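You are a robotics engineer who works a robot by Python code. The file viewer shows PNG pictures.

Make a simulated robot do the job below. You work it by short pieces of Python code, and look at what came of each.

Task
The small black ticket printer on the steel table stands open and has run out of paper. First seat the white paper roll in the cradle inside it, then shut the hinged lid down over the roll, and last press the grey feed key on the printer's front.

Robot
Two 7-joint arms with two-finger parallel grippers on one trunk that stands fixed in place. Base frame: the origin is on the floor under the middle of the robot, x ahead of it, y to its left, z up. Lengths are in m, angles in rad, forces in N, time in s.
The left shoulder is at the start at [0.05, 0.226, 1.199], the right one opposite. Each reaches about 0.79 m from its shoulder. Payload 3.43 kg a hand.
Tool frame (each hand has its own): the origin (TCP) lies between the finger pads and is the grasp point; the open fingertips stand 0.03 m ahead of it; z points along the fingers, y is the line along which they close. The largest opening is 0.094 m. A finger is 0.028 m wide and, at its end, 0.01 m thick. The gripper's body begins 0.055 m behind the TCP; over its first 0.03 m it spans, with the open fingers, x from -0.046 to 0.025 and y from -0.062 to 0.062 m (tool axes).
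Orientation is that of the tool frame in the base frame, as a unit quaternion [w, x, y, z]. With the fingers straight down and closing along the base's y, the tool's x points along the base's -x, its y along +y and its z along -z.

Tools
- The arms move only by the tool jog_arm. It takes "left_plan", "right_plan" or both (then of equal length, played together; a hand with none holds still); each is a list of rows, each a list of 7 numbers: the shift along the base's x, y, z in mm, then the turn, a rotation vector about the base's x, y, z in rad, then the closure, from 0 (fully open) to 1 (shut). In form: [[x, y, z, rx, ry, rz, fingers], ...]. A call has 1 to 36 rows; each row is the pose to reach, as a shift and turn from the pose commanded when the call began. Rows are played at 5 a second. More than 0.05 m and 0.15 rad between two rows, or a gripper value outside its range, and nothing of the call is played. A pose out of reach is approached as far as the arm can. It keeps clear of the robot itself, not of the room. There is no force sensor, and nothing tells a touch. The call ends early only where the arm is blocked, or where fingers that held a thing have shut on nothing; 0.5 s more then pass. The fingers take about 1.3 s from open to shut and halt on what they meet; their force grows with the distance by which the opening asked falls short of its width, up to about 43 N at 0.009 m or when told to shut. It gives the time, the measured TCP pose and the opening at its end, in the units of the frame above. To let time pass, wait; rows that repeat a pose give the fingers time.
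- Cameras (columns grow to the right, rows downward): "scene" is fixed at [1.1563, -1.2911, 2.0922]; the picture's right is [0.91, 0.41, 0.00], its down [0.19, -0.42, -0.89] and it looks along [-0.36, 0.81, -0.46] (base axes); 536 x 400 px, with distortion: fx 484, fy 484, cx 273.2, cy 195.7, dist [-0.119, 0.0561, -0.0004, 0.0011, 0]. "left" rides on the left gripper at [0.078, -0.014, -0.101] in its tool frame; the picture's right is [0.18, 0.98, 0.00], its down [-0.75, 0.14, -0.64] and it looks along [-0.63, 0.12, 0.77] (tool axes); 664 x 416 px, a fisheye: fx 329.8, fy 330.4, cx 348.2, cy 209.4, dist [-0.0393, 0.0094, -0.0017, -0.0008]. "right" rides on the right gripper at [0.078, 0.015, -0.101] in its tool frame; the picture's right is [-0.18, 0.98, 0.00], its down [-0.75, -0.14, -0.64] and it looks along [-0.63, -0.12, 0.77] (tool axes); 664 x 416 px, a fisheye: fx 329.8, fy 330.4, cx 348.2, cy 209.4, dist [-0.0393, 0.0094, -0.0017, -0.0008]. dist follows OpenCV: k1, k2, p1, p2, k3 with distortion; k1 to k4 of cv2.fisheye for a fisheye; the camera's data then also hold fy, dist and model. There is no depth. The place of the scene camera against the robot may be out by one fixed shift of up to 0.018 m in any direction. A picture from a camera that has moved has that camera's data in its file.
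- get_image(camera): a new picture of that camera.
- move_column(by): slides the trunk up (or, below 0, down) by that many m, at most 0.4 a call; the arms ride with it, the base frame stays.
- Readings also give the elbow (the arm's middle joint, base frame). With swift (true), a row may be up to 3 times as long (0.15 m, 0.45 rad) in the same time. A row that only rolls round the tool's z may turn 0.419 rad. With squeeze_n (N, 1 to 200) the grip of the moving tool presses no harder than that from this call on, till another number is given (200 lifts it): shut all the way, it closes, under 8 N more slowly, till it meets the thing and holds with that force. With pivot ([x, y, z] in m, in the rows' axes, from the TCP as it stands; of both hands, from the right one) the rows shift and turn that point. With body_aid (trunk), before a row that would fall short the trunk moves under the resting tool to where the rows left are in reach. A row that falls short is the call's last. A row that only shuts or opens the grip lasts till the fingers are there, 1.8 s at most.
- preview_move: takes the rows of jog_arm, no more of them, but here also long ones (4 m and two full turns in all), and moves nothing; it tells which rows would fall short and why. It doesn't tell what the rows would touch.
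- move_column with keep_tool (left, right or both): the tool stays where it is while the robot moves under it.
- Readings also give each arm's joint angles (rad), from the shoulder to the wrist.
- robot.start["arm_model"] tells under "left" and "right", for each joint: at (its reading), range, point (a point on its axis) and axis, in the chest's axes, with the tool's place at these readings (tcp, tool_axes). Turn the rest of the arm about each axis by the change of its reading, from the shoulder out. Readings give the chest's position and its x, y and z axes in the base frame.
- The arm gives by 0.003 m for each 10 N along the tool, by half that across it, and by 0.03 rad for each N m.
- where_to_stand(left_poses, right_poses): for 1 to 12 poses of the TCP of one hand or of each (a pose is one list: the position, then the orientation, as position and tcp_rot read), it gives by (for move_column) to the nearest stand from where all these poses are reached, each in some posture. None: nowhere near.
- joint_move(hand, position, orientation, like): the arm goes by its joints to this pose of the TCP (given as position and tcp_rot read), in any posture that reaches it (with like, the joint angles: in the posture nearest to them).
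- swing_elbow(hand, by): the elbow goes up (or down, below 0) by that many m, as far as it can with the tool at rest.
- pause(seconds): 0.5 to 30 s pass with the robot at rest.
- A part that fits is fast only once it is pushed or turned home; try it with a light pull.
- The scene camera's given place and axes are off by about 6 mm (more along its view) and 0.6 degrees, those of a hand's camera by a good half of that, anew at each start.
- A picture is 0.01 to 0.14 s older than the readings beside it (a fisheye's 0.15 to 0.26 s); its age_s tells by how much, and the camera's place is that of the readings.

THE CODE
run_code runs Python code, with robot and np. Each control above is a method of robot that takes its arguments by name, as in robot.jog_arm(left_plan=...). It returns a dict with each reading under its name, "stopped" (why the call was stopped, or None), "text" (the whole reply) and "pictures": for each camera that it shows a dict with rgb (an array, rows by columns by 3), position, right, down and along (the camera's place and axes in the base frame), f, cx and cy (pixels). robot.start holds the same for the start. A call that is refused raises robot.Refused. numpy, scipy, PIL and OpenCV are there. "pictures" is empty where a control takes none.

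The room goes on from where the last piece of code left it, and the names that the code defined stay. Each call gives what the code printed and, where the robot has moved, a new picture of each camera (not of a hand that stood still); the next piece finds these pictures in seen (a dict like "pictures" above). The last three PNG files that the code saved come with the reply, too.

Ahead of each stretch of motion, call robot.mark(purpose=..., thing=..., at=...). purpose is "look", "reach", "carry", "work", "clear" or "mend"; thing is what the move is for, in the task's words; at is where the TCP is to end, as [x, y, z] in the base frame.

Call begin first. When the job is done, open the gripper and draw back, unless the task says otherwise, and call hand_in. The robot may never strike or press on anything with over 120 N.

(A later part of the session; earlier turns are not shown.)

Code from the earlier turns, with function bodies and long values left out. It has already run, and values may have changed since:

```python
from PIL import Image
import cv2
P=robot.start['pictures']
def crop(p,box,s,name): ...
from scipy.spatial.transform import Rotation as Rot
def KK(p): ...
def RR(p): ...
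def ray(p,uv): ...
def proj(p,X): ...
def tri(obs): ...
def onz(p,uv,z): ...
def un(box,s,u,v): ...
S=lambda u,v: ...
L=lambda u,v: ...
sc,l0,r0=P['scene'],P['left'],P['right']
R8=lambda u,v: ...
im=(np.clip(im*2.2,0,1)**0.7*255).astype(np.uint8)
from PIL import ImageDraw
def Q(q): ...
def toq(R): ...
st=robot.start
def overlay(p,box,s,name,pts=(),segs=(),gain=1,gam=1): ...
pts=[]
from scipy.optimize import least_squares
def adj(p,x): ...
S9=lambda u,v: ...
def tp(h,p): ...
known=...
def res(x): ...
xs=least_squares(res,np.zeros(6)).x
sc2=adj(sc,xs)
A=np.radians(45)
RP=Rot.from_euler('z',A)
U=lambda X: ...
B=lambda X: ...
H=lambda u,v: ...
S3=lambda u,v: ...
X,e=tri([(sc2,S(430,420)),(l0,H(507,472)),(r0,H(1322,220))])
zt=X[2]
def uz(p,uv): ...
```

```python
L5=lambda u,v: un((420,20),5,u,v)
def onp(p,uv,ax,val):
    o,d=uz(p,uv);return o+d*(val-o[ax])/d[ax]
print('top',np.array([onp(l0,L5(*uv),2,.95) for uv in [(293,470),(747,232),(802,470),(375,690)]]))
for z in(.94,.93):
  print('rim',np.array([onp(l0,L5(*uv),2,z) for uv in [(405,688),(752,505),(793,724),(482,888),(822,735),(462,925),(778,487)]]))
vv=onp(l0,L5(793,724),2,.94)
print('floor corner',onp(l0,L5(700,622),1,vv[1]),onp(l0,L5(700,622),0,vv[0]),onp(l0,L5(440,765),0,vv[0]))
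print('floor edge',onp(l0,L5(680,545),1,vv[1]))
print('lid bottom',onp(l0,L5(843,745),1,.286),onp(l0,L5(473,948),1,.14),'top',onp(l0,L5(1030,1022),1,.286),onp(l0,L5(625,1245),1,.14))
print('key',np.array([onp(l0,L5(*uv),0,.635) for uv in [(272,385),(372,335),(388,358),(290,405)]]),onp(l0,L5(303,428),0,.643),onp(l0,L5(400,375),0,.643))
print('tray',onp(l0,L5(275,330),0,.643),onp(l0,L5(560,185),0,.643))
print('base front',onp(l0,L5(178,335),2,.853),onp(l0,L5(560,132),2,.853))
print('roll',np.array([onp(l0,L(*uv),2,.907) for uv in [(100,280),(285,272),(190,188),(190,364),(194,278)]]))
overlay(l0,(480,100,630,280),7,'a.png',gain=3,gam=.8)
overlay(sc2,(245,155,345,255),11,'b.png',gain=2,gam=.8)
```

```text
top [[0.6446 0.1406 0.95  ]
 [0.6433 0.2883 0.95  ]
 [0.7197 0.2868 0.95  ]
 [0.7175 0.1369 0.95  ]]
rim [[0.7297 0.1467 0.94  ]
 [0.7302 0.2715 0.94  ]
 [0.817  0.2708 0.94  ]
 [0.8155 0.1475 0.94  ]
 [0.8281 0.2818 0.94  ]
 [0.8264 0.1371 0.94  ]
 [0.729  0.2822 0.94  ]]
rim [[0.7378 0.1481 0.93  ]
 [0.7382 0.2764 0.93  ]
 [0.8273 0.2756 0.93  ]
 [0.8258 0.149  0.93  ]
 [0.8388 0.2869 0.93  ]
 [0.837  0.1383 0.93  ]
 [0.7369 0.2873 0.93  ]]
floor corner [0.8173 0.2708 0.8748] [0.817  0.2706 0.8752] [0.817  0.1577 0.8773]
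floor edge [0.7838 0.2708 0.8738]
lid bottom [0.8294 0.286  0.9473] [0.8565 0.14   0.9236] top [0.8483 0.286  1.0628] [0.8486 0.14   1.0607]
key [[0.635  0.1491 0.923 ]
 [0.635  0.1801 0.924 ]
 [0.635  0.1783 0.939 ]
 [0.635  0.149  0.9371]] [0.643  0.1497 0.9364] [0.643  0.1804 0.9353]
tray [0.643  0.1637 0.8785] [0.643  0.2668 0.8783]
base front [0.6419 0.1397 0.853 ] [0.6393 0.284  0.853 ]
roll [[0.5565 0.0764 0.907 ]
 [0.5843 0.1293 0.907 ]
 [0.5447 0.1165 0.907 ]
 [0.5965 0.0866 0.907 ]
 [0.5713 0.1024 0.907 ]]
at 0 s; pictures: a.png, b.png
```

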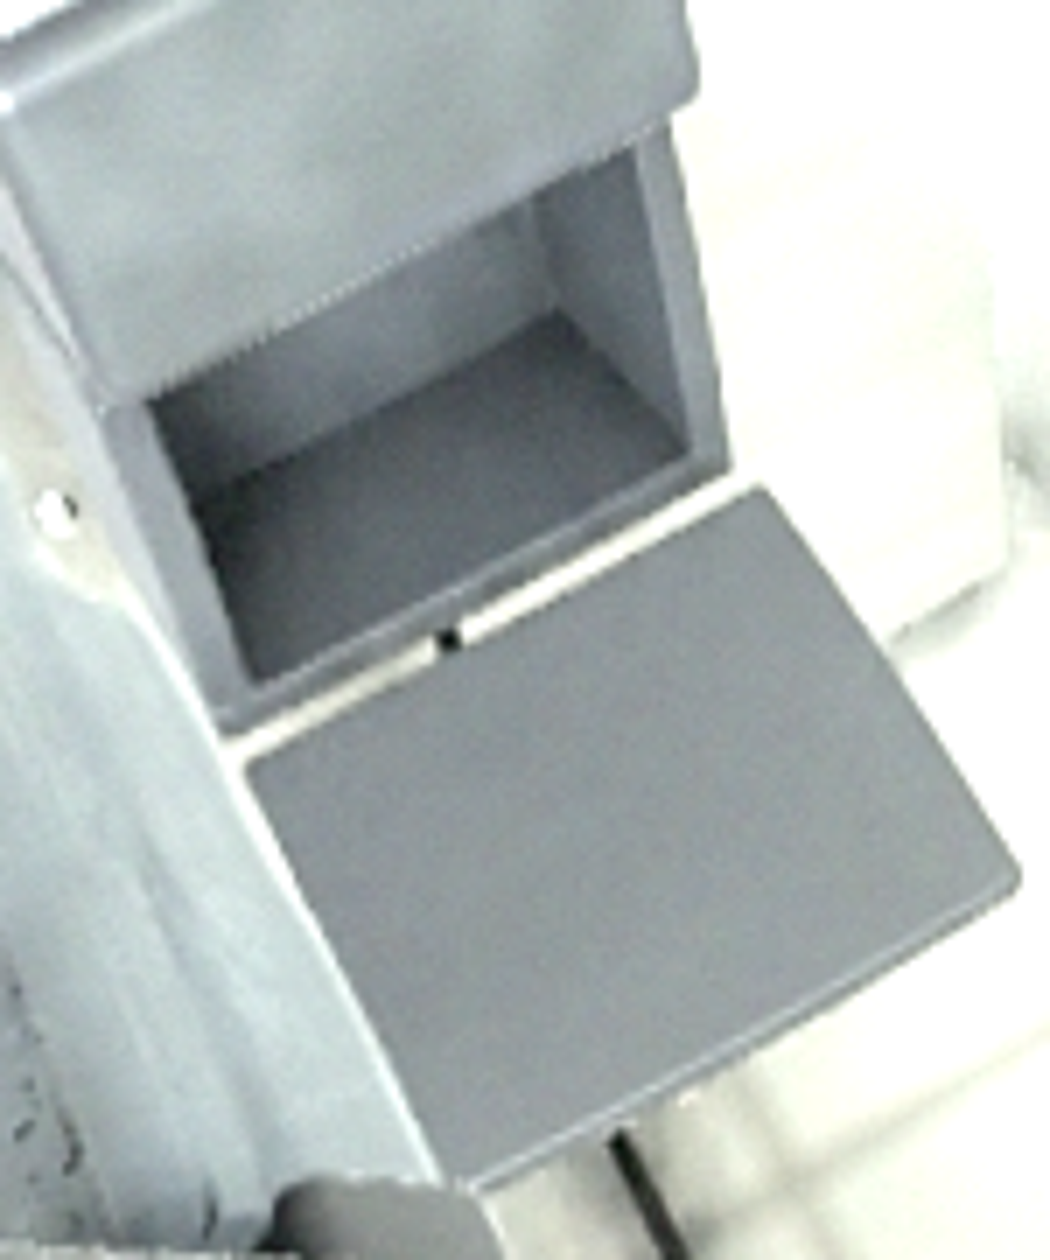

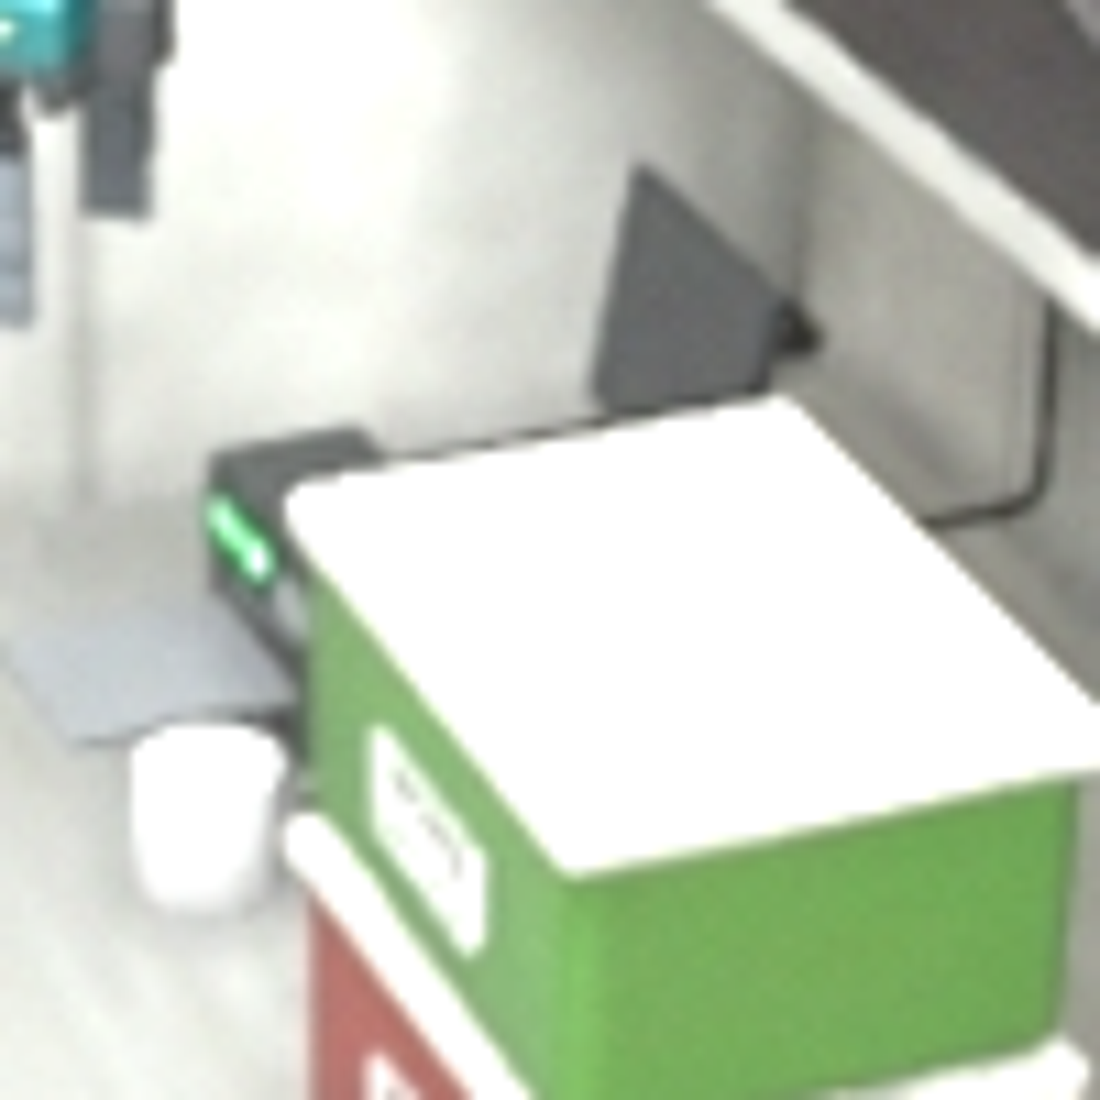

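```python
from scipy.spatial.transform import Slerp
from scipy.interpolate import PchipInterpolator
R0=Q([0,0,1,0])
def ori(tilt,yaw=0,roll=0):
    return RP*Rot.from_euler('z',yaw,degrees=True)*Rot.from_euler('y',-tilt,degrees=True)*R0*Rot.from_euler('z',roll,degrees=True)
cmd={'p':np.array(st['left_position']),'R':Q(st['left_tcp_rot']),'g':0.0}
G=lambda w:1-w/0.094
def plan(wps,step=.028,astep=.085,ease=True,nmin=2):
    # wps: (uvz,R,closure)
    ps=[cmd['p']]+[B(w[0]) for w in wps];Rs=[cmd['R']]+[w[1] for w in wps];gs=[cmd['g']]+[w[2] for w in wps]
    c=[0]
    for i in range(1,len(ps)): c.append(c[-1]+max(np.linalg.norm(ps[i]-ps[i-1])/step,(Rs[i]*Rs[i-1].inv()).magnitude()/astep,1e-3))
    n=max(nmin,int(np.ceil(c[-1])));t=np.arange(1,n+1)/n
    if ease: t=.5*t+.5*(.5-.5*np.cos(np.pi*t))
    s=np.clip(t*c[-1],0,c[-1])
    pp=PchipInterpolator(c,np.array(ps))(s);rr=Slerp(c,Rot.concatenate(Rs))(s);gg=np.interp(s,c,gs)
    rows=[[*map(float,(pp[i]-cmd['p'])*1000),*map(float,(rr[i]*cmd['R'].inv()).as_rotvec()),float(gg[i])] for i in range(n)]
    return rows,{'p':ps[-1],'R':Rs[-1],'g':gs[-1]}
def rep(r):
    print('stopped',r['stopped'],'t',r['time'],'tcp',U(r['left_position']),'cmd',U(cmd['p']),'w',r['left_gripper_width'],'elbow',U(r['left_elbow']),'q',r['left_joint angles'],'chest',r.get('chest position'),'roterr',(Q(r['left_tcp_rot'])*cmd['R'].inv()).as_rotvec())
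def go(wps,step=.028,astep=.085,ease=True,nmin=2,**kw):
    rows,e=plan(wps,step,astep,ease,nmin);r=robot.jog_arm(left_plan=rows,**kw);cmd.update(e);rep(r)
    if r['stopped']: print(r['text'])
    return r
Rg=ori(18);g=G(.08)
rows,_=plan([((.555,.102,.985),Rg,g),((.568,.102,.902),Rg,g),((.575,.105,1.02),Rg,g),((.768,.212,1.02),Rg,g),((.768,.212,.918),Rg,g)],step=.04,astep=.12)
print(len(rows));print(robot.preview_move(left_plan=rows)['text'])
```

```text
21
every row is in reach
at 0 s; pictures: scene
```

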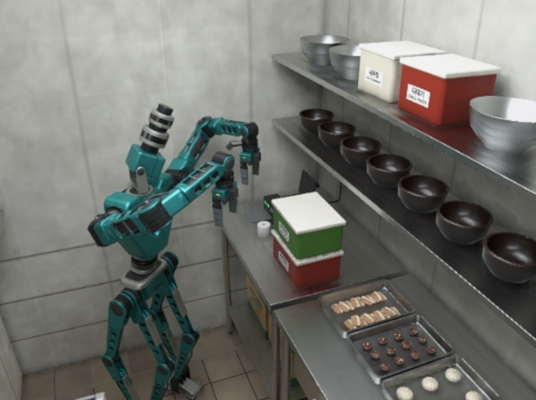

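```python
robot.mark(purpose='reach',thing='white paper roll',at=B([.568,.102,.902]).tolist())
r=go([((.552,.102,.98),Rg,g)])
```

```text
stopped None t 2.5 tcp [0.5523 0.1025 0.9784] cmd [0.552 0.102 0.98 ] w 0.0808 elbow [0.3832 0.3512 1.2785] q [0.476, 1.89, -0.812, 2.217, 1.283, -1.07, 1.379] chest [-0.0001, -0.0006, 1.1996] roterr [-0.0022  0.      0.0021]
at 2 s; pictures: scene, left
```

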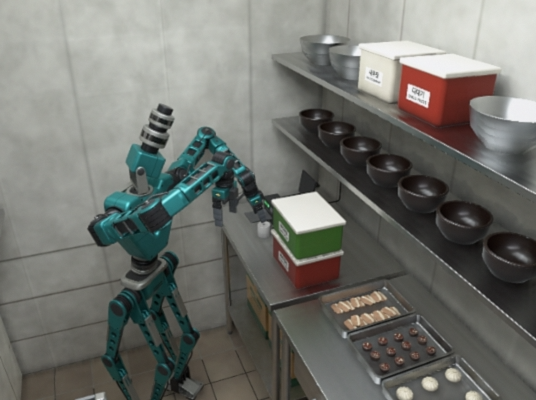

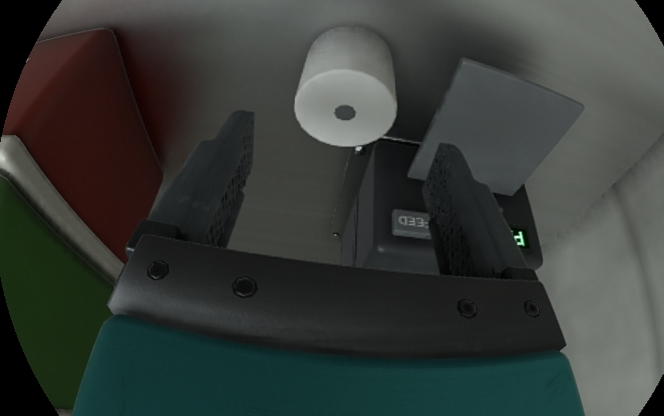

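```python
l1=seen['left'];r1=r
overlay(l1,(280,10,600,290),4,'a.png',pts=[B([.572,.102,.907])],gain=1.6,gam=.8)
overlay(l0,(430,40,570,140),9,'b.png',gain=1.6,gam=.8)
```

```text
at 2 s; pictures: a.png, b.png
```

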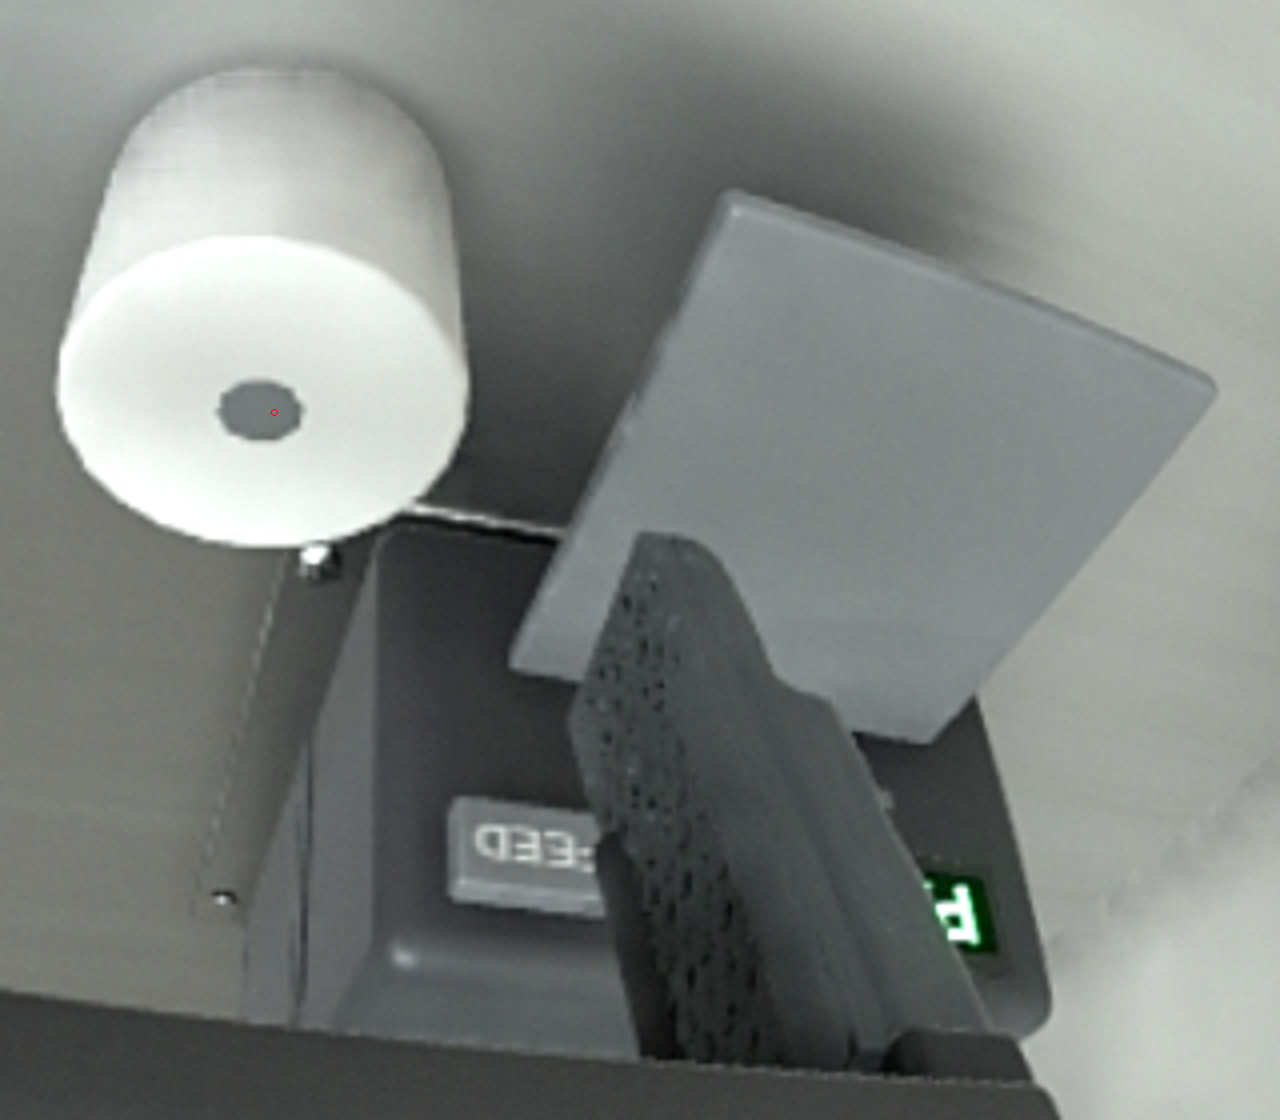

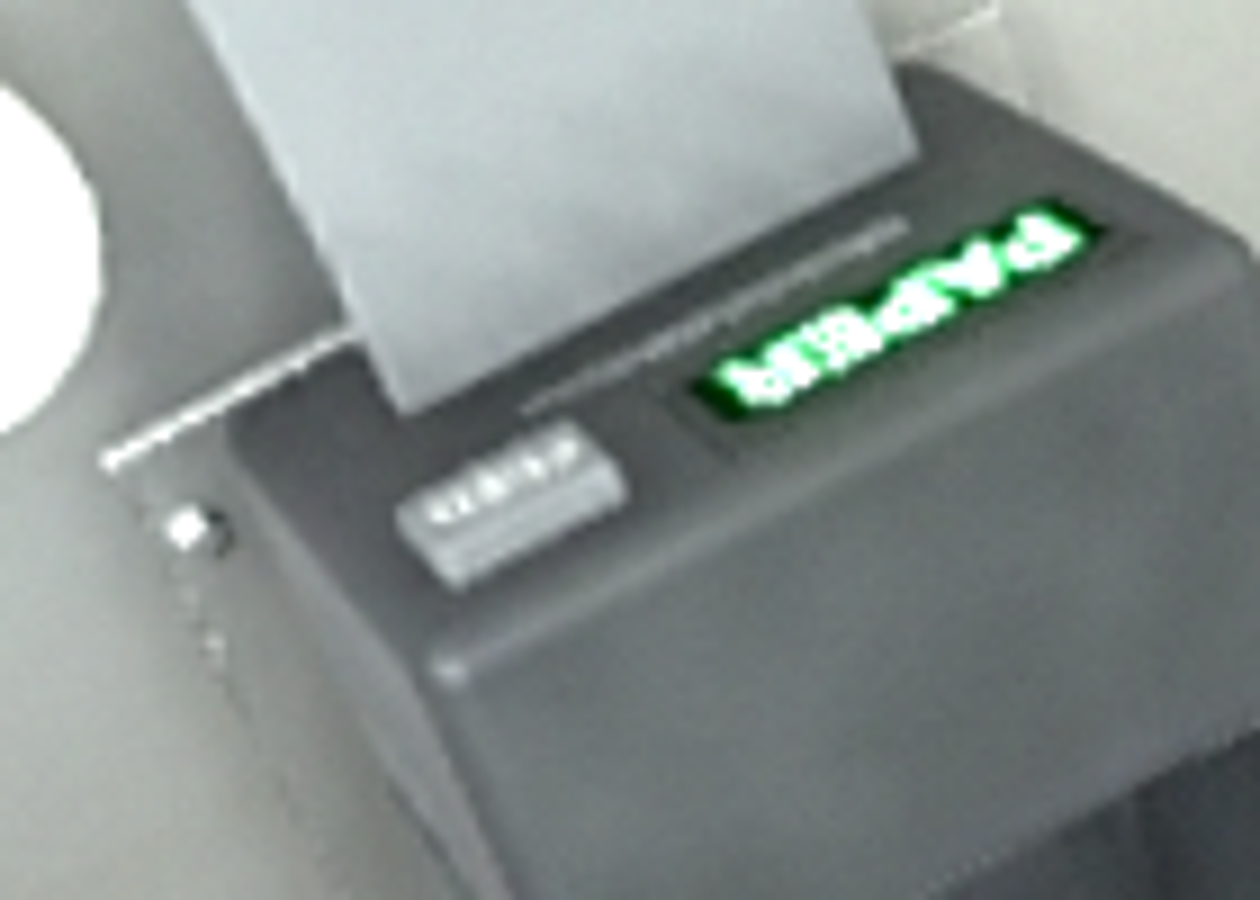

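```python
A1=lambda u,v: un((280,10),4,u,v);L9=lambda u,v: un((430,40),9,u,v)
for n,a,b in [('roll',A1(260,410),L(194,278)),('tray n',A1(728,198),L(274,70)),('tray root r',A1(509,668),L9(408,418)),('tray root l',A1(930,745),L9(920,152)),('screw1',A1(320,562),L9(198,530)),('screw2',A1(224,897),L(473,692)),('key br',A1(452,797),L9(393,513)),('key tr root',A1(450,902),L9(455,592)),('D',A1(492,840),L9(447,508)),('corner',A1(402,958),L9(450,668)),('disp bl',A1(980,877),L9(1052,197)),('disp tl',A1(998,953),L9(1105,232))]:
    X,e=tri([(l1,a),(l0,b)]);print(n,U(X),e)
print(np.array([onp(l1,A1(*uv),2,.907) for uv in [(57,385),(468,392),(265,236),(258,548)]]),onp(l1,A1(280,66),2,.85))
# finger corners in the tool frame
def tool(r,X): return Q(r['left_tcp_rot']).inv().apply(np.array(X)-r['left_position'])
def ontool(p,r,uv,ax,val):
    o,d=ray(p,uv);o=tool(r,o);d=Q(r['left_tcp_rot']).inv().apply(d);return o+d*(val-o[ax])/d[ax]
print(ontool(l1,r1,A1(638,533),2,.03),ontool(l1,r1,A1(568,725),2,.03),ontool(l1,r1,(254,112),2,.03),ontool(l1,r1,(252,164),2,.03))
print([ontool(l1,r1,A1(*uv),0,.014) for uv in [(638,533),(700,540),(778,680),(830,700),(985,1025)]])
```

```text
roll [0.5712 0.1011 0.9079] [array([2.3, 0.2]), array([-0.8,  0.6])]
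tray n [0.5306 0.1619 0.8833] [array([ 2.8, -1.1]), array([-0.4,  1.3])]
tray root r [0.638  0.1606 0.8914] [array([ 1.5, -0.1]), array([-0.5,  0.6])]
tray root l [0.6378 0.2619 0.89  ] [array([ 0.8, -0.3]), array([-0.2,  0.5])]
screw1 [0.6545 0.1247 0.8572] [array([1., 0.]), array([-0.4,  0.4])]
screw2 [0.8156 0.1266 0.8548] [array([0., 0.]), array([-0.,  0.])]
key br [0.6327 0.1466 0.9269] [array([ 1.5, -0.1]), array([-0.5,  0.6])]
key tr root [0.639  0.1476 0.9442] [array([ 1.1, -0. ]), array([-0.4,  0.4])]
D [0.6316 0.1531 0.9352] [array([ 1.3, -0.1]), array([-0.4,  0.5])]
corner [0.6439 0.1407 0.9535] [array([ 1.4, -0. ]), array([-0.5,  0.5])]
disp bl [0.6382 0.2681 0.9226] [array([ 0.9, -0.3]), array([-0.2,  0.5])]
disp tl [0.6366 0.2666 0.9417] [array([ 0.4, -0.1]), array([-0.1,  0.3])]
[[0.5732 0.0705 0.907 ]
 [0.5616 0.1276 0.907 ]
 [0.5422 0.0953 0.907 ]
 [0.6008 0.1045 0.907 ]] [0.5443 0.0944 0.85  ]
[0.0157 0.0399 0.03  ] [-0.0124  0.0402  0.03  ] [ 0.0157 -0.0448  0.03  ] [-0.0118 -0.0448  0.03  ]
[array([0.014 , 0.0414, 0.0337]), array([0.014 , 0.0503, 0.0357]), array([0.014 , 0.0509, 0.0061]), array([0.014 , 0.0568, 0.0042]), array([ 0.014 ,  0.0565, -0.0406])]
at 2 s; pictures: none, as the robot has not moved
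```

```python
r=go([((.567,.1022,.902),Rg,g)],step=.018)
l2=None
r=go([((.567,.1022,.902),Rg,1.0)],nmin=1,squeeze_n=20)
```

```text
stopped None t 3.8 tcp [0.5675 0.103  0.9014] cmd [0.567  0.1022 0.902 ] w 0.0808 elbow [0.409  0.3363 1.2305] q [0.379, 1.719, -0.902, 2.086, 1.072, -0.981, 1.438] chest [-0.0001, -0.0005, 1.1996] roterr [-0.0022  0.      0.0021]
stopped None t 5.4 tcp [0.5673 0.103  0.9016] cmd [0.567  0.1022 0.902 ] w 0.0626 elbow [0.4103 0.3377 1.2349] q [0.379, 1.719, -0.902, 2.087, 1.07, -0.981, 1.438] chest [-0.0001, -0.0006, 1.1996] roterr [-0.0004 -0.0035  0.    ]
at 5 s; pictures: scene, left
```

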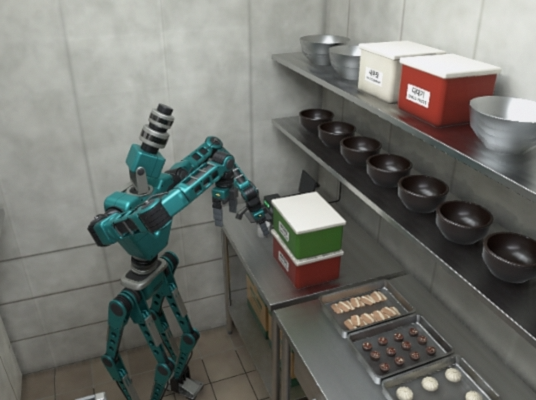

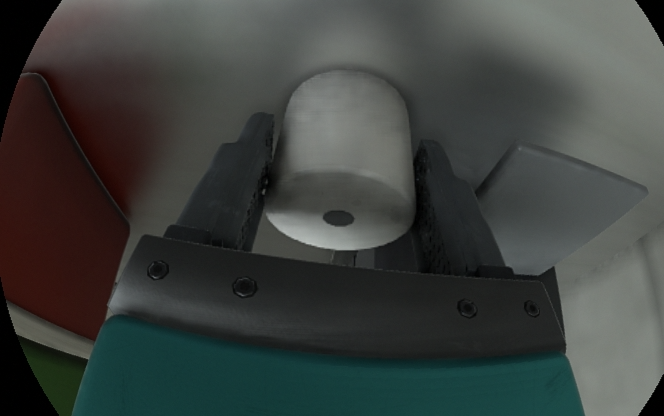

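```python
import time;time.sleep(.5)
r=robot.get_image(camera='left');print(r['text'])
l2=r['pictures']['left'];r2=r
overlay(l2,(180,50,520,290),3,'a.png',gain=1.6,gam=.8)
```

```text
taken
at 5 s; pictures: a.png
```

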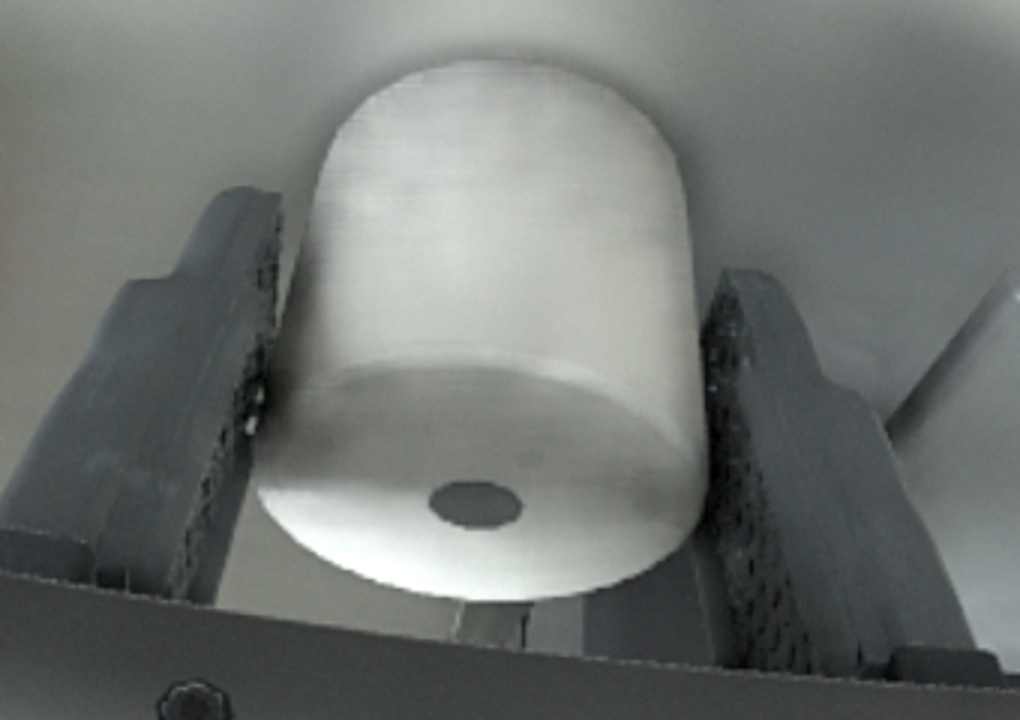

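```python
print({k:v for k,v in r.items() if k!='pictures'})
A2=lambda u,v: un((180,50),3,u,v)
X,e=tri([(l2,A2(476,505)),(l1,A1(260,410)),(l0,L(194,278))]);print(U(X),e)
def circ(p,uvs,z):
    pts=np.array([onp(p,uv,2,z)[:2] for uv in uvs])
    s=least_squares(lambda x:np.linalg.norm(pts-x[:2],axis=1)-x[2],[*pts.mean(0),.03]);return s.x,s.fun
for z in (.905,.908):
    print(circ(l2,[A2(*a) for a in [(256,485),(300,545),(400,590),(500,601),(620,585),(690,535),(708,485)]],z))
    print(circ(l1,[A1(*a) for a in [(57,385),(468,392),(265,236),(258,548),(110,490),(410,503)]],z))
    print(circ(l0,[L(*a) for a in [(100,280),(285,272),(190,188),(190,364)]],z))
print(np.abs(seen['left']['rgb'].astype(float)-l2['rgb']).mean())
a=cv2.GaussianBlur(seen['left']['rgb'].astype(float)-l2['rgb'],(5,5),1)
Image.fromarray(np.clip(128+a*4,0,255).astype(np.uint8)).save('a.png')
```

```text
{'stopped': None, 'text': 'taken', 'taken': ''}
[0.5703 0.1009 0.9097] [array([ 0.8, -0.7]), array([2., 1.]), array([-1. ,  0.5])]
(array([0.5783, 0.1016, 0.0309]), array([-0.0002,  0.0002,  0.0003, -0.0005,  0.0003, -0.0004,  0.0003]))
(array([0.5731, 0.0999, 0.0298]), array([-0.0001,  0.0001,  0.0001,  0.0004, -0.0001, -0.0004]))
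(array([0.5718, 0.1025, 0.0301]), array([-0., -0.,  0.,  0.]))
(array([0.5733, 0.1011, 0.0296]), array([-0.0002,  0.0002,  0.0003, -0.0005,  0.0003, -0.0003,  0.0003]))
(array([0.5705, 0.0997, 0.0292]), array([-0.0001,  0.0001,  0.0001,  0.0004, -0.0001, -0.0004]))
(array([0.5708, 0.1025, 0.0298]), array([-0., -0.,  0.,  0.]))
4.084741610673463
at 5 s; pictures: a.png
```

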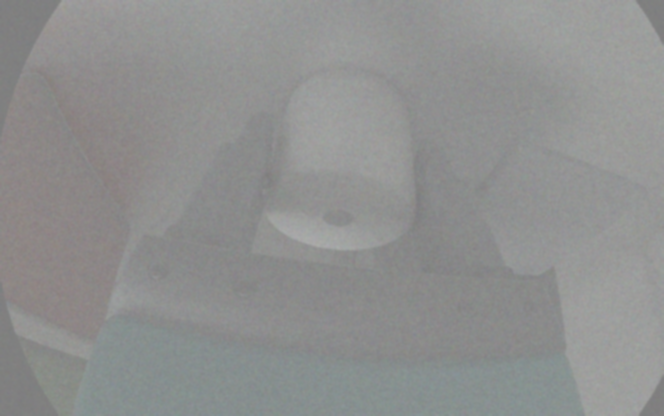

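```python
robot.mark(purpose='carry',thing='white paper roll',at=B([.763,.209,.92]).tolist())
r=go([((.567,.1022,.97),Rg,1),((.61,.125,1.025),Rg,1),((.70,.18,1.03),Rg,1),((.76,.209,1.02),Rg,1)],step=.026)
l3=robot.get_image(camera='left')['pictures']['left'];r3=r
def boxsegs(u0,u1,v0,v1,z):
    c=[B(x) for x in [(u0,v0,z),(u1,v0,z),(u1,v1,z),(u0,v1,z)]];return [(c[i],c[(i+1)%4]) for i in range(4)]
overlay(l3,(140,0,560,310),3,'a.png',segs=boxsegs(.715,.82,.146,.272,.937),gain=2.2,gam=.7)
```

```text
stopped None t 8.5 tcp [0.7608 0.2091 1.0182] cmd [0.76  0.209 1.02 ] w 0.0626 elbow [0.4282 0.3221 1.1875] q [0.55, 1.524, -0.49, 1.213, 1.375, -1.332, 0.464] chest [0.0, -0.0005, 1.1996] roterr [-0.0036 -0.0002 -0.0026]
at 8 s; pictures: scene, left, a.png
```

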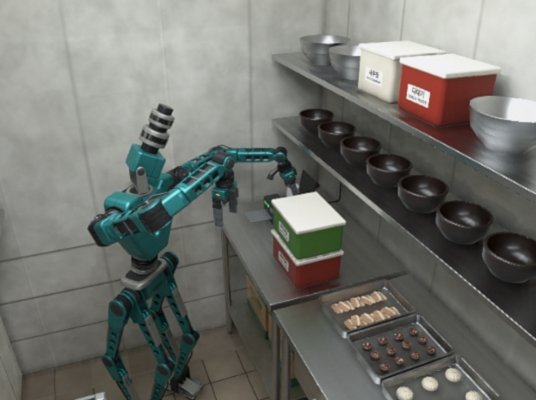

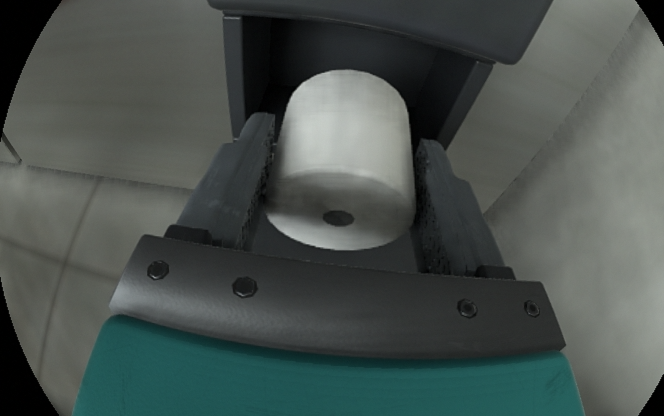

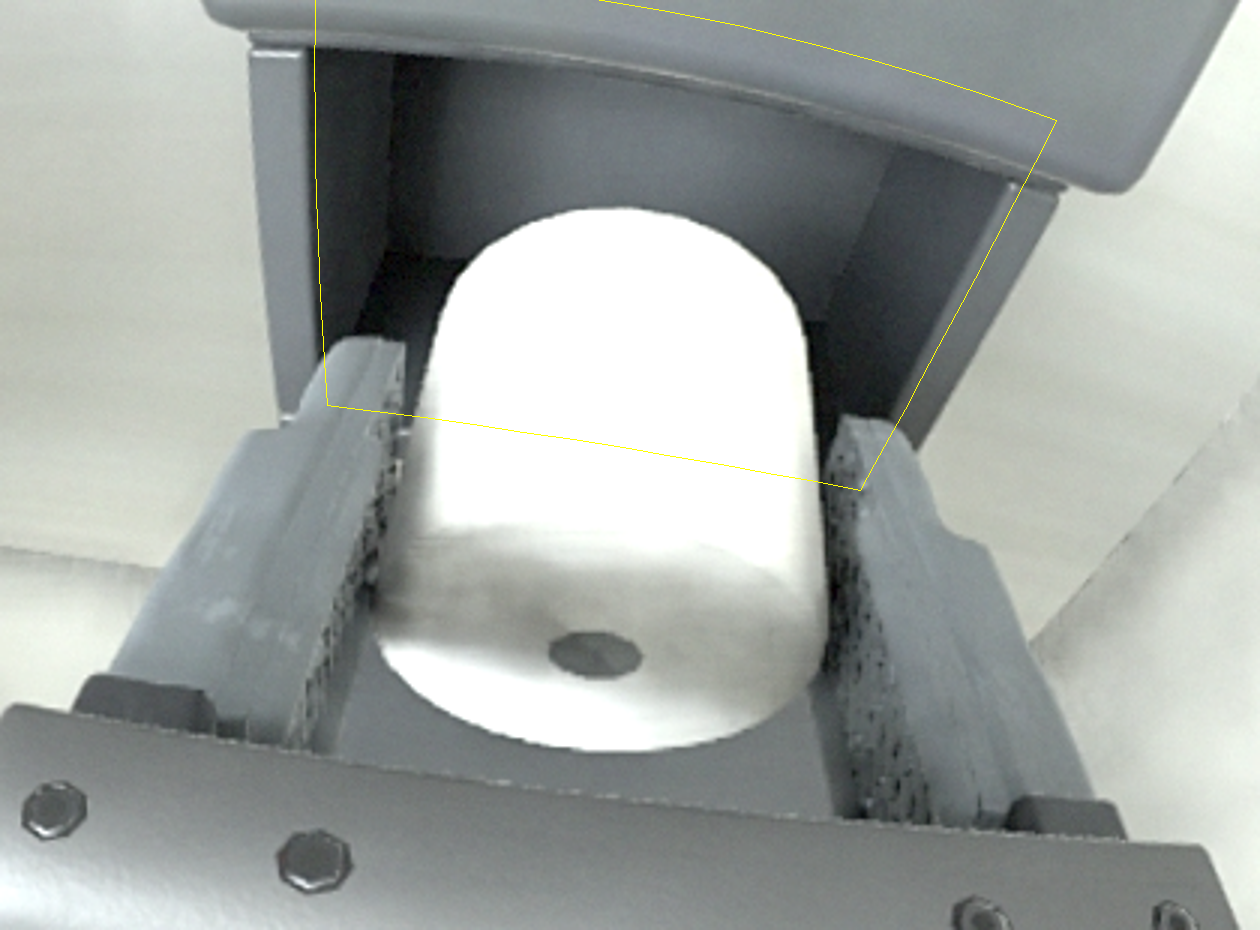

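```python
A3=lambda u,v: un((140,0),3,u,v);L7=lambda u,v: un((480,100),7,u,v)
for n,a,b in [('floor bl',A3(824,322),L7(556,308)),('block bl',A3(1130,195),L7(700,100)),('rim back r outer',A3(281,428),L7(228,742)),('block br',A3(205,22),L7(103,410))]:
    X,e=tri([(l3,a),(l0,b)]);print(n,U(X),e)
for z in(.86,.865,.87): print('floor',onp(l3,A3(824,322),2,z),onp(l3,A3(386,255),2,z),onp(l3,A3(893,150),2,z),onp(l3,A3(394,58),2,z))
for z in(.93,.935,.94): print('rim',np.array([onp(l3,A3(*a),2,z) for a in [(250,48),(307,48),(1012,182),(1060,195),(890,415),(320,360),(281,428),(405,428)]]))
print('block',[onp(l3,A3(*a),2,.952) for a in [(230,28),(620,62),(1100,193)]])
```

```text
floor bl [0.8346 0.2762 0.855 ] [array([ 2.2, -0.7]), array([-0.6,  0.9])]
block bl [0.7174 0.2838 0.9523] [array([1.1, 1.1]), array([-0.5, -0.1])]
rim back r outer [0.8237 0.1362 0.9434] [array([-0.1,  1.2]), array([-0.3, -0.5])]
block br [0.7152 0.135  0.9557] [array([ 1.7, -2.5]), array([0., 1.])]
floor [0.8321 0.2729 0.86  ] [0.8345 0.142  0.86  ] [0.7689 0.2722 0.86  ] [0.7685 0.1423 0.86  ]
floor [0.8282 0.2712 0.865 ] [0.8306 0.1432 0.865 ] [0.7665 0.2705 0.865 ] [0.7661 0.1434 0.865 ]
floor [0.8244 0.2695 0.87  ] [0.8267 0.1444 0.87  ] [0.764  0.2688 0.87  ] [0.7636 0.1446 0.87  ]
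rim [[0.7337 0.1311 0.93  ]
 [0.7332 0.1422 0.93  ]
 [0.7335 0.273  0.93  ]
 [0.7327 0.2834 0.93  ]
 [0.8004 0.2728 0.93  ]
 [0.8126 0.1427 0.93  ]
 [0.8377 0.131  0.93  ]
 [0.8319 0.1631 0.93  ]]
rim [[0.7312 0.1331 0.935 ]
 [0.7308 0.1439 0.935 ]
 [0.731  0.2706 0.935 ]
 [0.7303 0.2807 0.935 ]
 [0.7959 0.2704 0.935 ]
 [0.8077 0.1444 0.935 ]
 [0.832  0.133  0.935 ]
 [0.8264 0.1641 0.935 ]]
rim [[0.7288 0.1352 0.94  ]
 [0.7284 0.1455 0.94  ]
 [0.7286 0.2682 0.94  ]
 [0.7279 0.2779 0.94  ]
 [0.7914 0.268  0.94  ]
 [0.8028 0.146  0.94  ]
 [0.8263 0.135  0.94  ]
 [0.8209 0.1651 0.94  ]]
block [array([0.7193, 0.1367, 0.952 ]), array([0.7191, 0.1974, 0.952 ]), array([0.719 , 0.2778, 0.952 ])]
at 8 s; pictures: none, as the robot has not moved
```

```python
robot.mark(purpose='carry',thing='white paper roll',at=B([.769,.209,.917]).tolist())
r=go([((.768,.209,.975),Rg,1),((.769,.209,.917),Rg,1)],step=.014)
l4=robot.get_image(camera='left')['pictures']['left'];r4=r
overlay(l4,(140,0,560,310),3,'a.png',gain=2.2,gam=.7)
```

```text
stopped None t 10.4 tcp [0.7702 0.2093 0.9192] cmd [0.769 0.209 0.917] w 0.0626 elbow [0.4342 0.3017 1.1459] q [0.445, 1.391, -0.546, 1.087, 1.339, -1.121, 0.438] chest [-0.0003, -0.001, 1.1998] roterr [ 0.0001 -0.0054  0.0017]
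at 10 s; pictures: scene, left, a.png
```

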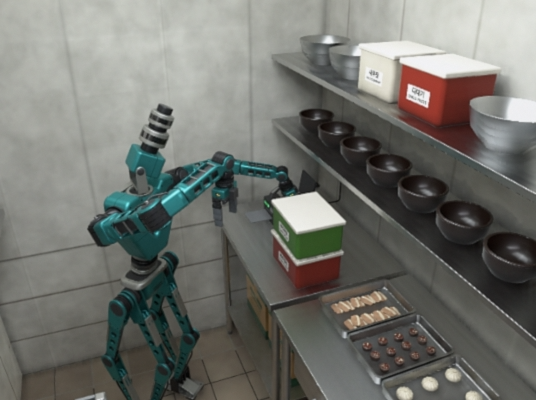

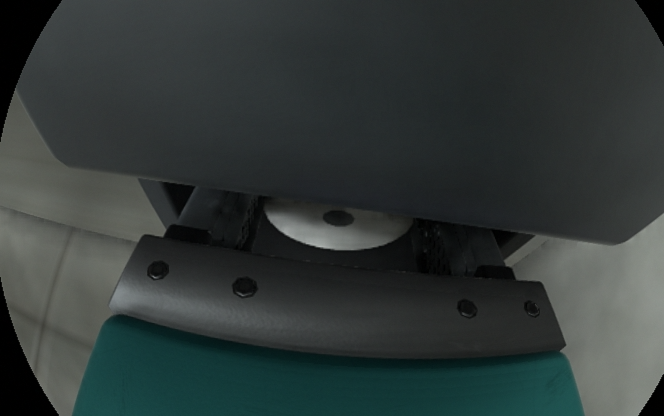

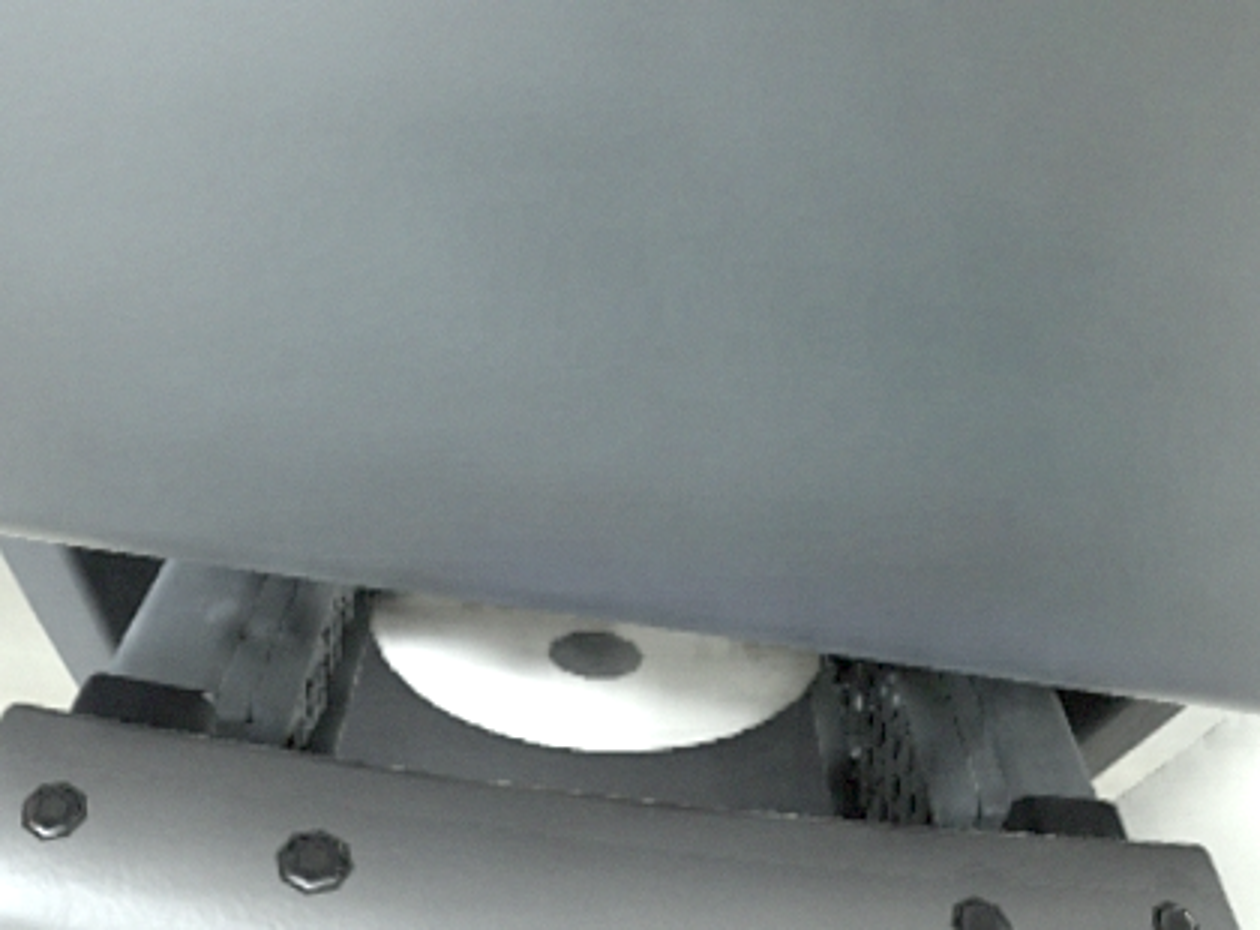

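```python
robot.mark(purpose='clear',thing='white paper roll',at=B([.765,.209,1.03]).tolist())
go1=G(.076)
r=go([((.769,.209,.917),Rg,go1)],nmin=1)
r=go([((.766,.209,.985),Rg,go1),((.765,.209,1.04),ori(30),go1)],step=.022)
l5=robot.get_image(camera='left')['pictures']['left'];r5=r
s5=adj(robot.get_image(camera='scene')['pictures']['scene'],xs)
overlay(l5,(140,0,560,310),3,'a.png',gain=2.2,gam=.7)
overlay(s5,(245,125,345,225),11,'b.png',gain=2,gam=.8)
```

```text
stopped None t 11.2 tcp [0.7692 0.2097 0.9163] cmd [0.769 0.209 0.917] w 0.076 elbow [0.4342 0.3037 1.1478] q [0.435, 1.393, -0.548, 1.093, 1.342, -1.112, 0.442] chest [-0.0001, -0.0007, 1.1996] roterr [ 0.0019 -0.0047  0.002 ]
stopped None t 12.8 tcp [0.7652 0.2084 1.0397] cmd [0.765 0.209 1.04 ] w 0.076 elbow [0.406  0.3378 1.2391] q [0.415, 1.733, -0.581, 1.401, 1.44, -1.004, 0.637] chest [-0.0001, -0.0006, 1.1996] roterr [-0.0024  0.0038  0.0024]
at 13 s; pictures: scene, left, a.png, b.png
```

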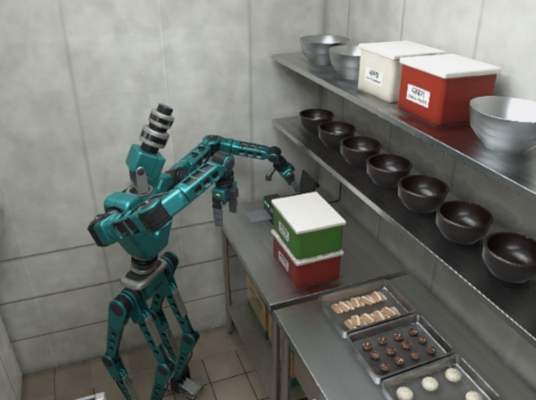

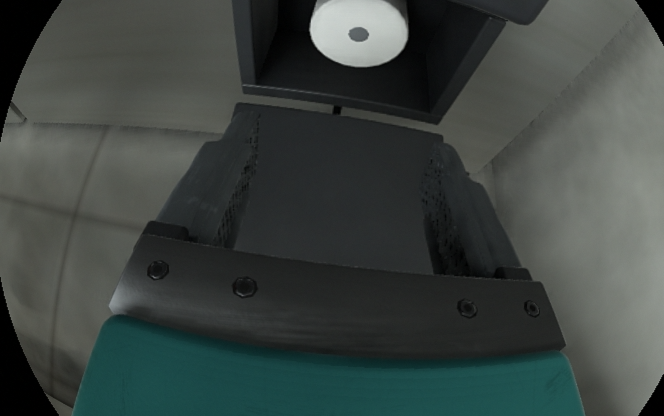

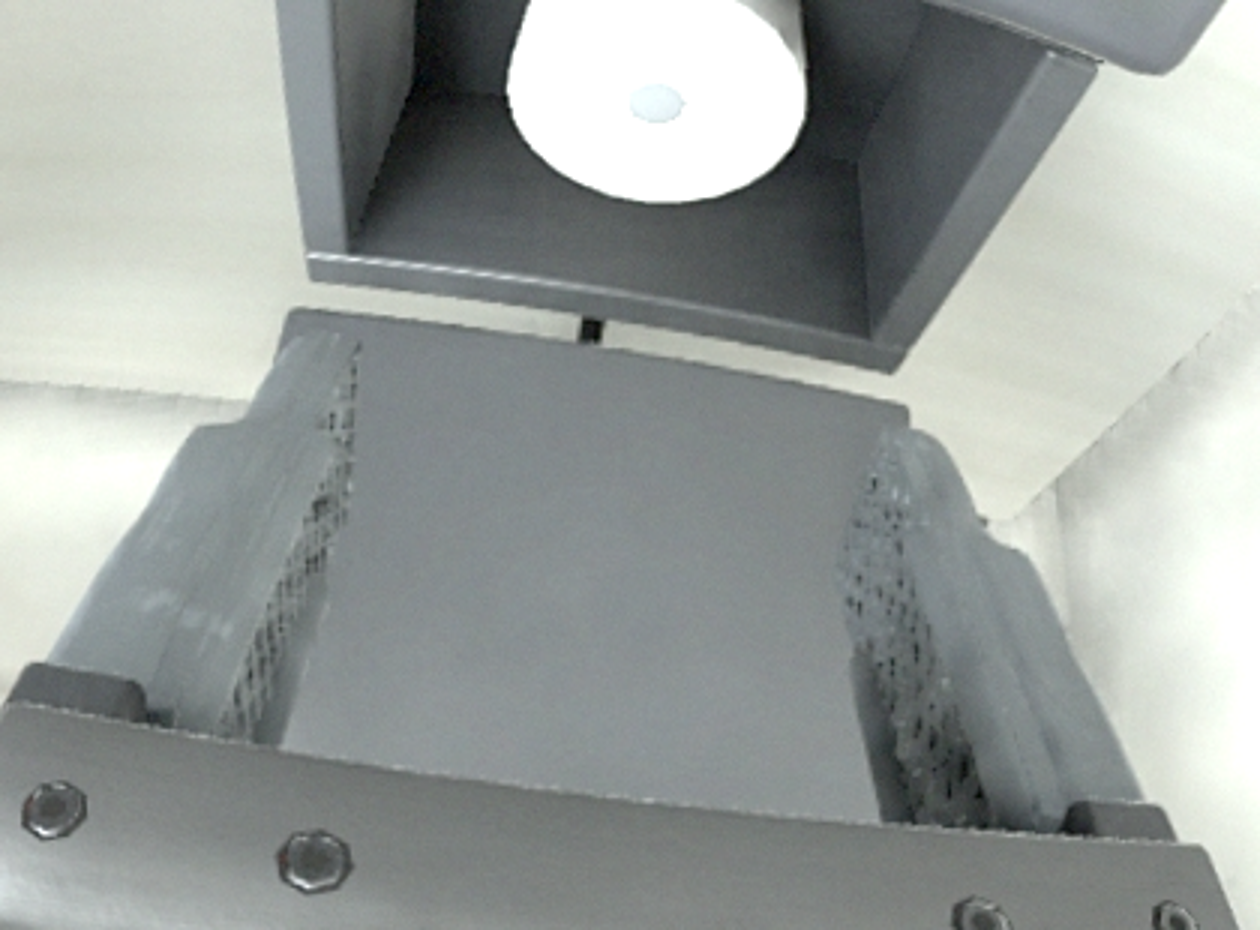

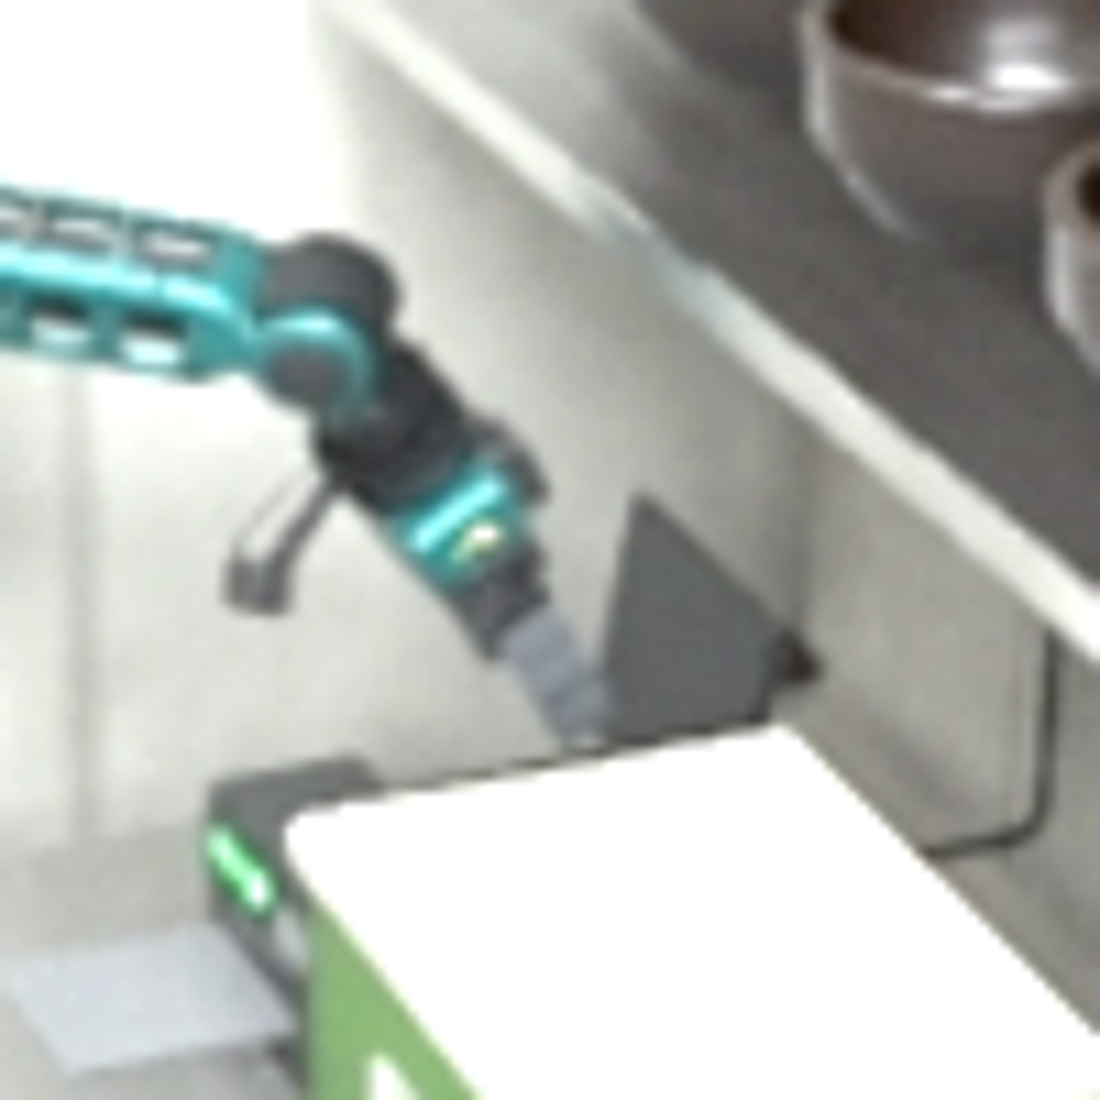

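```python
S11=lambda u,v: un((245,125),11,u,v)
for n,a,b in [('lid bot r',A3(290,308),L7(240,767)),('lid bot l',A3(908,406),L7(762,482)),('rim out r',A3(309,279),L7(225,742)),('rim out l',A3(893,375),L7(733,468)),('rim in l',A3(868,338),L7(690,452)),('rim in r',A3(348,252),L7(255,686))]:
    X,e=tri([(l5,a),(l0,b)]);print(n,U(X),e)
print('roll',onp(l5,A3(656,103),2,.926))
print('lid top',onp(l0,L7(1022,868),1,.283),onp(l0,L7(1018,895),1,.283),onp(l0,L7(450,1188),1,.138))
X,e=tri([(s5,S11(638,492)),(l0,L7(1022,872))]);print(U(X),e)
print('scene',onp(s5,S11(638,492),1,.283),onp(s5,S11(785,632),1,.136),onp(s5,S11(765,715),1,.136))
for v in(.136,.16,.19,.21): print(v,[onp(s5,S11(*a),1,v) for a in [(820,668),(795,632),(790,688)]])
R5=Q(r5['left_tcp_rot']);t5=np.array(r5['left_position'])
overlay(s5,(280,155,330,205),20,'b.png',pts=[t5+R5.apply([x,-.048,.03]) for x in(-.014,.014)],gain=2.6,gam=.8)
```

```text
lid bot r [0.8191 0.1356 0.959 ] [array([-0.3, -1.9]), array([0.5, 0.6])]
lid bot l [0.8085 0.2737 0.9671] [array([3.5, 0.1]), array([-1.,  1.])]
rim out r [0.8243 0.1359 0.9458] [array([-0.2, -2.3]), array([0.6, 0.8])]
rim out l [0.8001 0.2665 0.9667] [array([3.5, 0.5]), array([-1.1,  0.8])]
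rim in l [0.77   0.2476 0.9845] [array([2.9, 1.2]), array([-1. ,  0.4])]
rim in r [0.8109 0.1468 0.9475] [array([-0.1, -2.6]), array([0.6, 0.9])]
roll [0.7766 0.2066 0.926 ]
lid top [0.841  0.283  1.0664] [0.851  0.283  1.0657] [0.8435 0.138  1.0643]
[0.8544 0.2888 1.0606] [array([-0.1,  0.2]), array([0.5, 0.6])]
scene [0.8521 0.283  1.0647] [0.8562 0.136  1.0598] [0.8483 0.136  1.0206]
0.136 [array([0.8742, 0.136 , 1.039 ]), array([0.8611, 0.136 , 1.059 ]), array([0.8599, 0.136 , 1.0318])]
0.16 [array([0.8866, 0.16  , 1.0256]), array([0.8733, 0.16  , 1.0458]), array([0.8721, 0.16  , 1.0183])]
0.19 [array([0.9021, 0.19  , 1.0089]), array([0.8886, 0.19  , 1.0294]), array([0.8874, 0.19  , 1.0014])]
0.21 [array([0.9124, 0.21  , 0.9977]), array([0.8987, 0.21  , 1.0184]), array([0.8975, 0.21  , 0.9902])]
at 13 s; pictures: b.png
```

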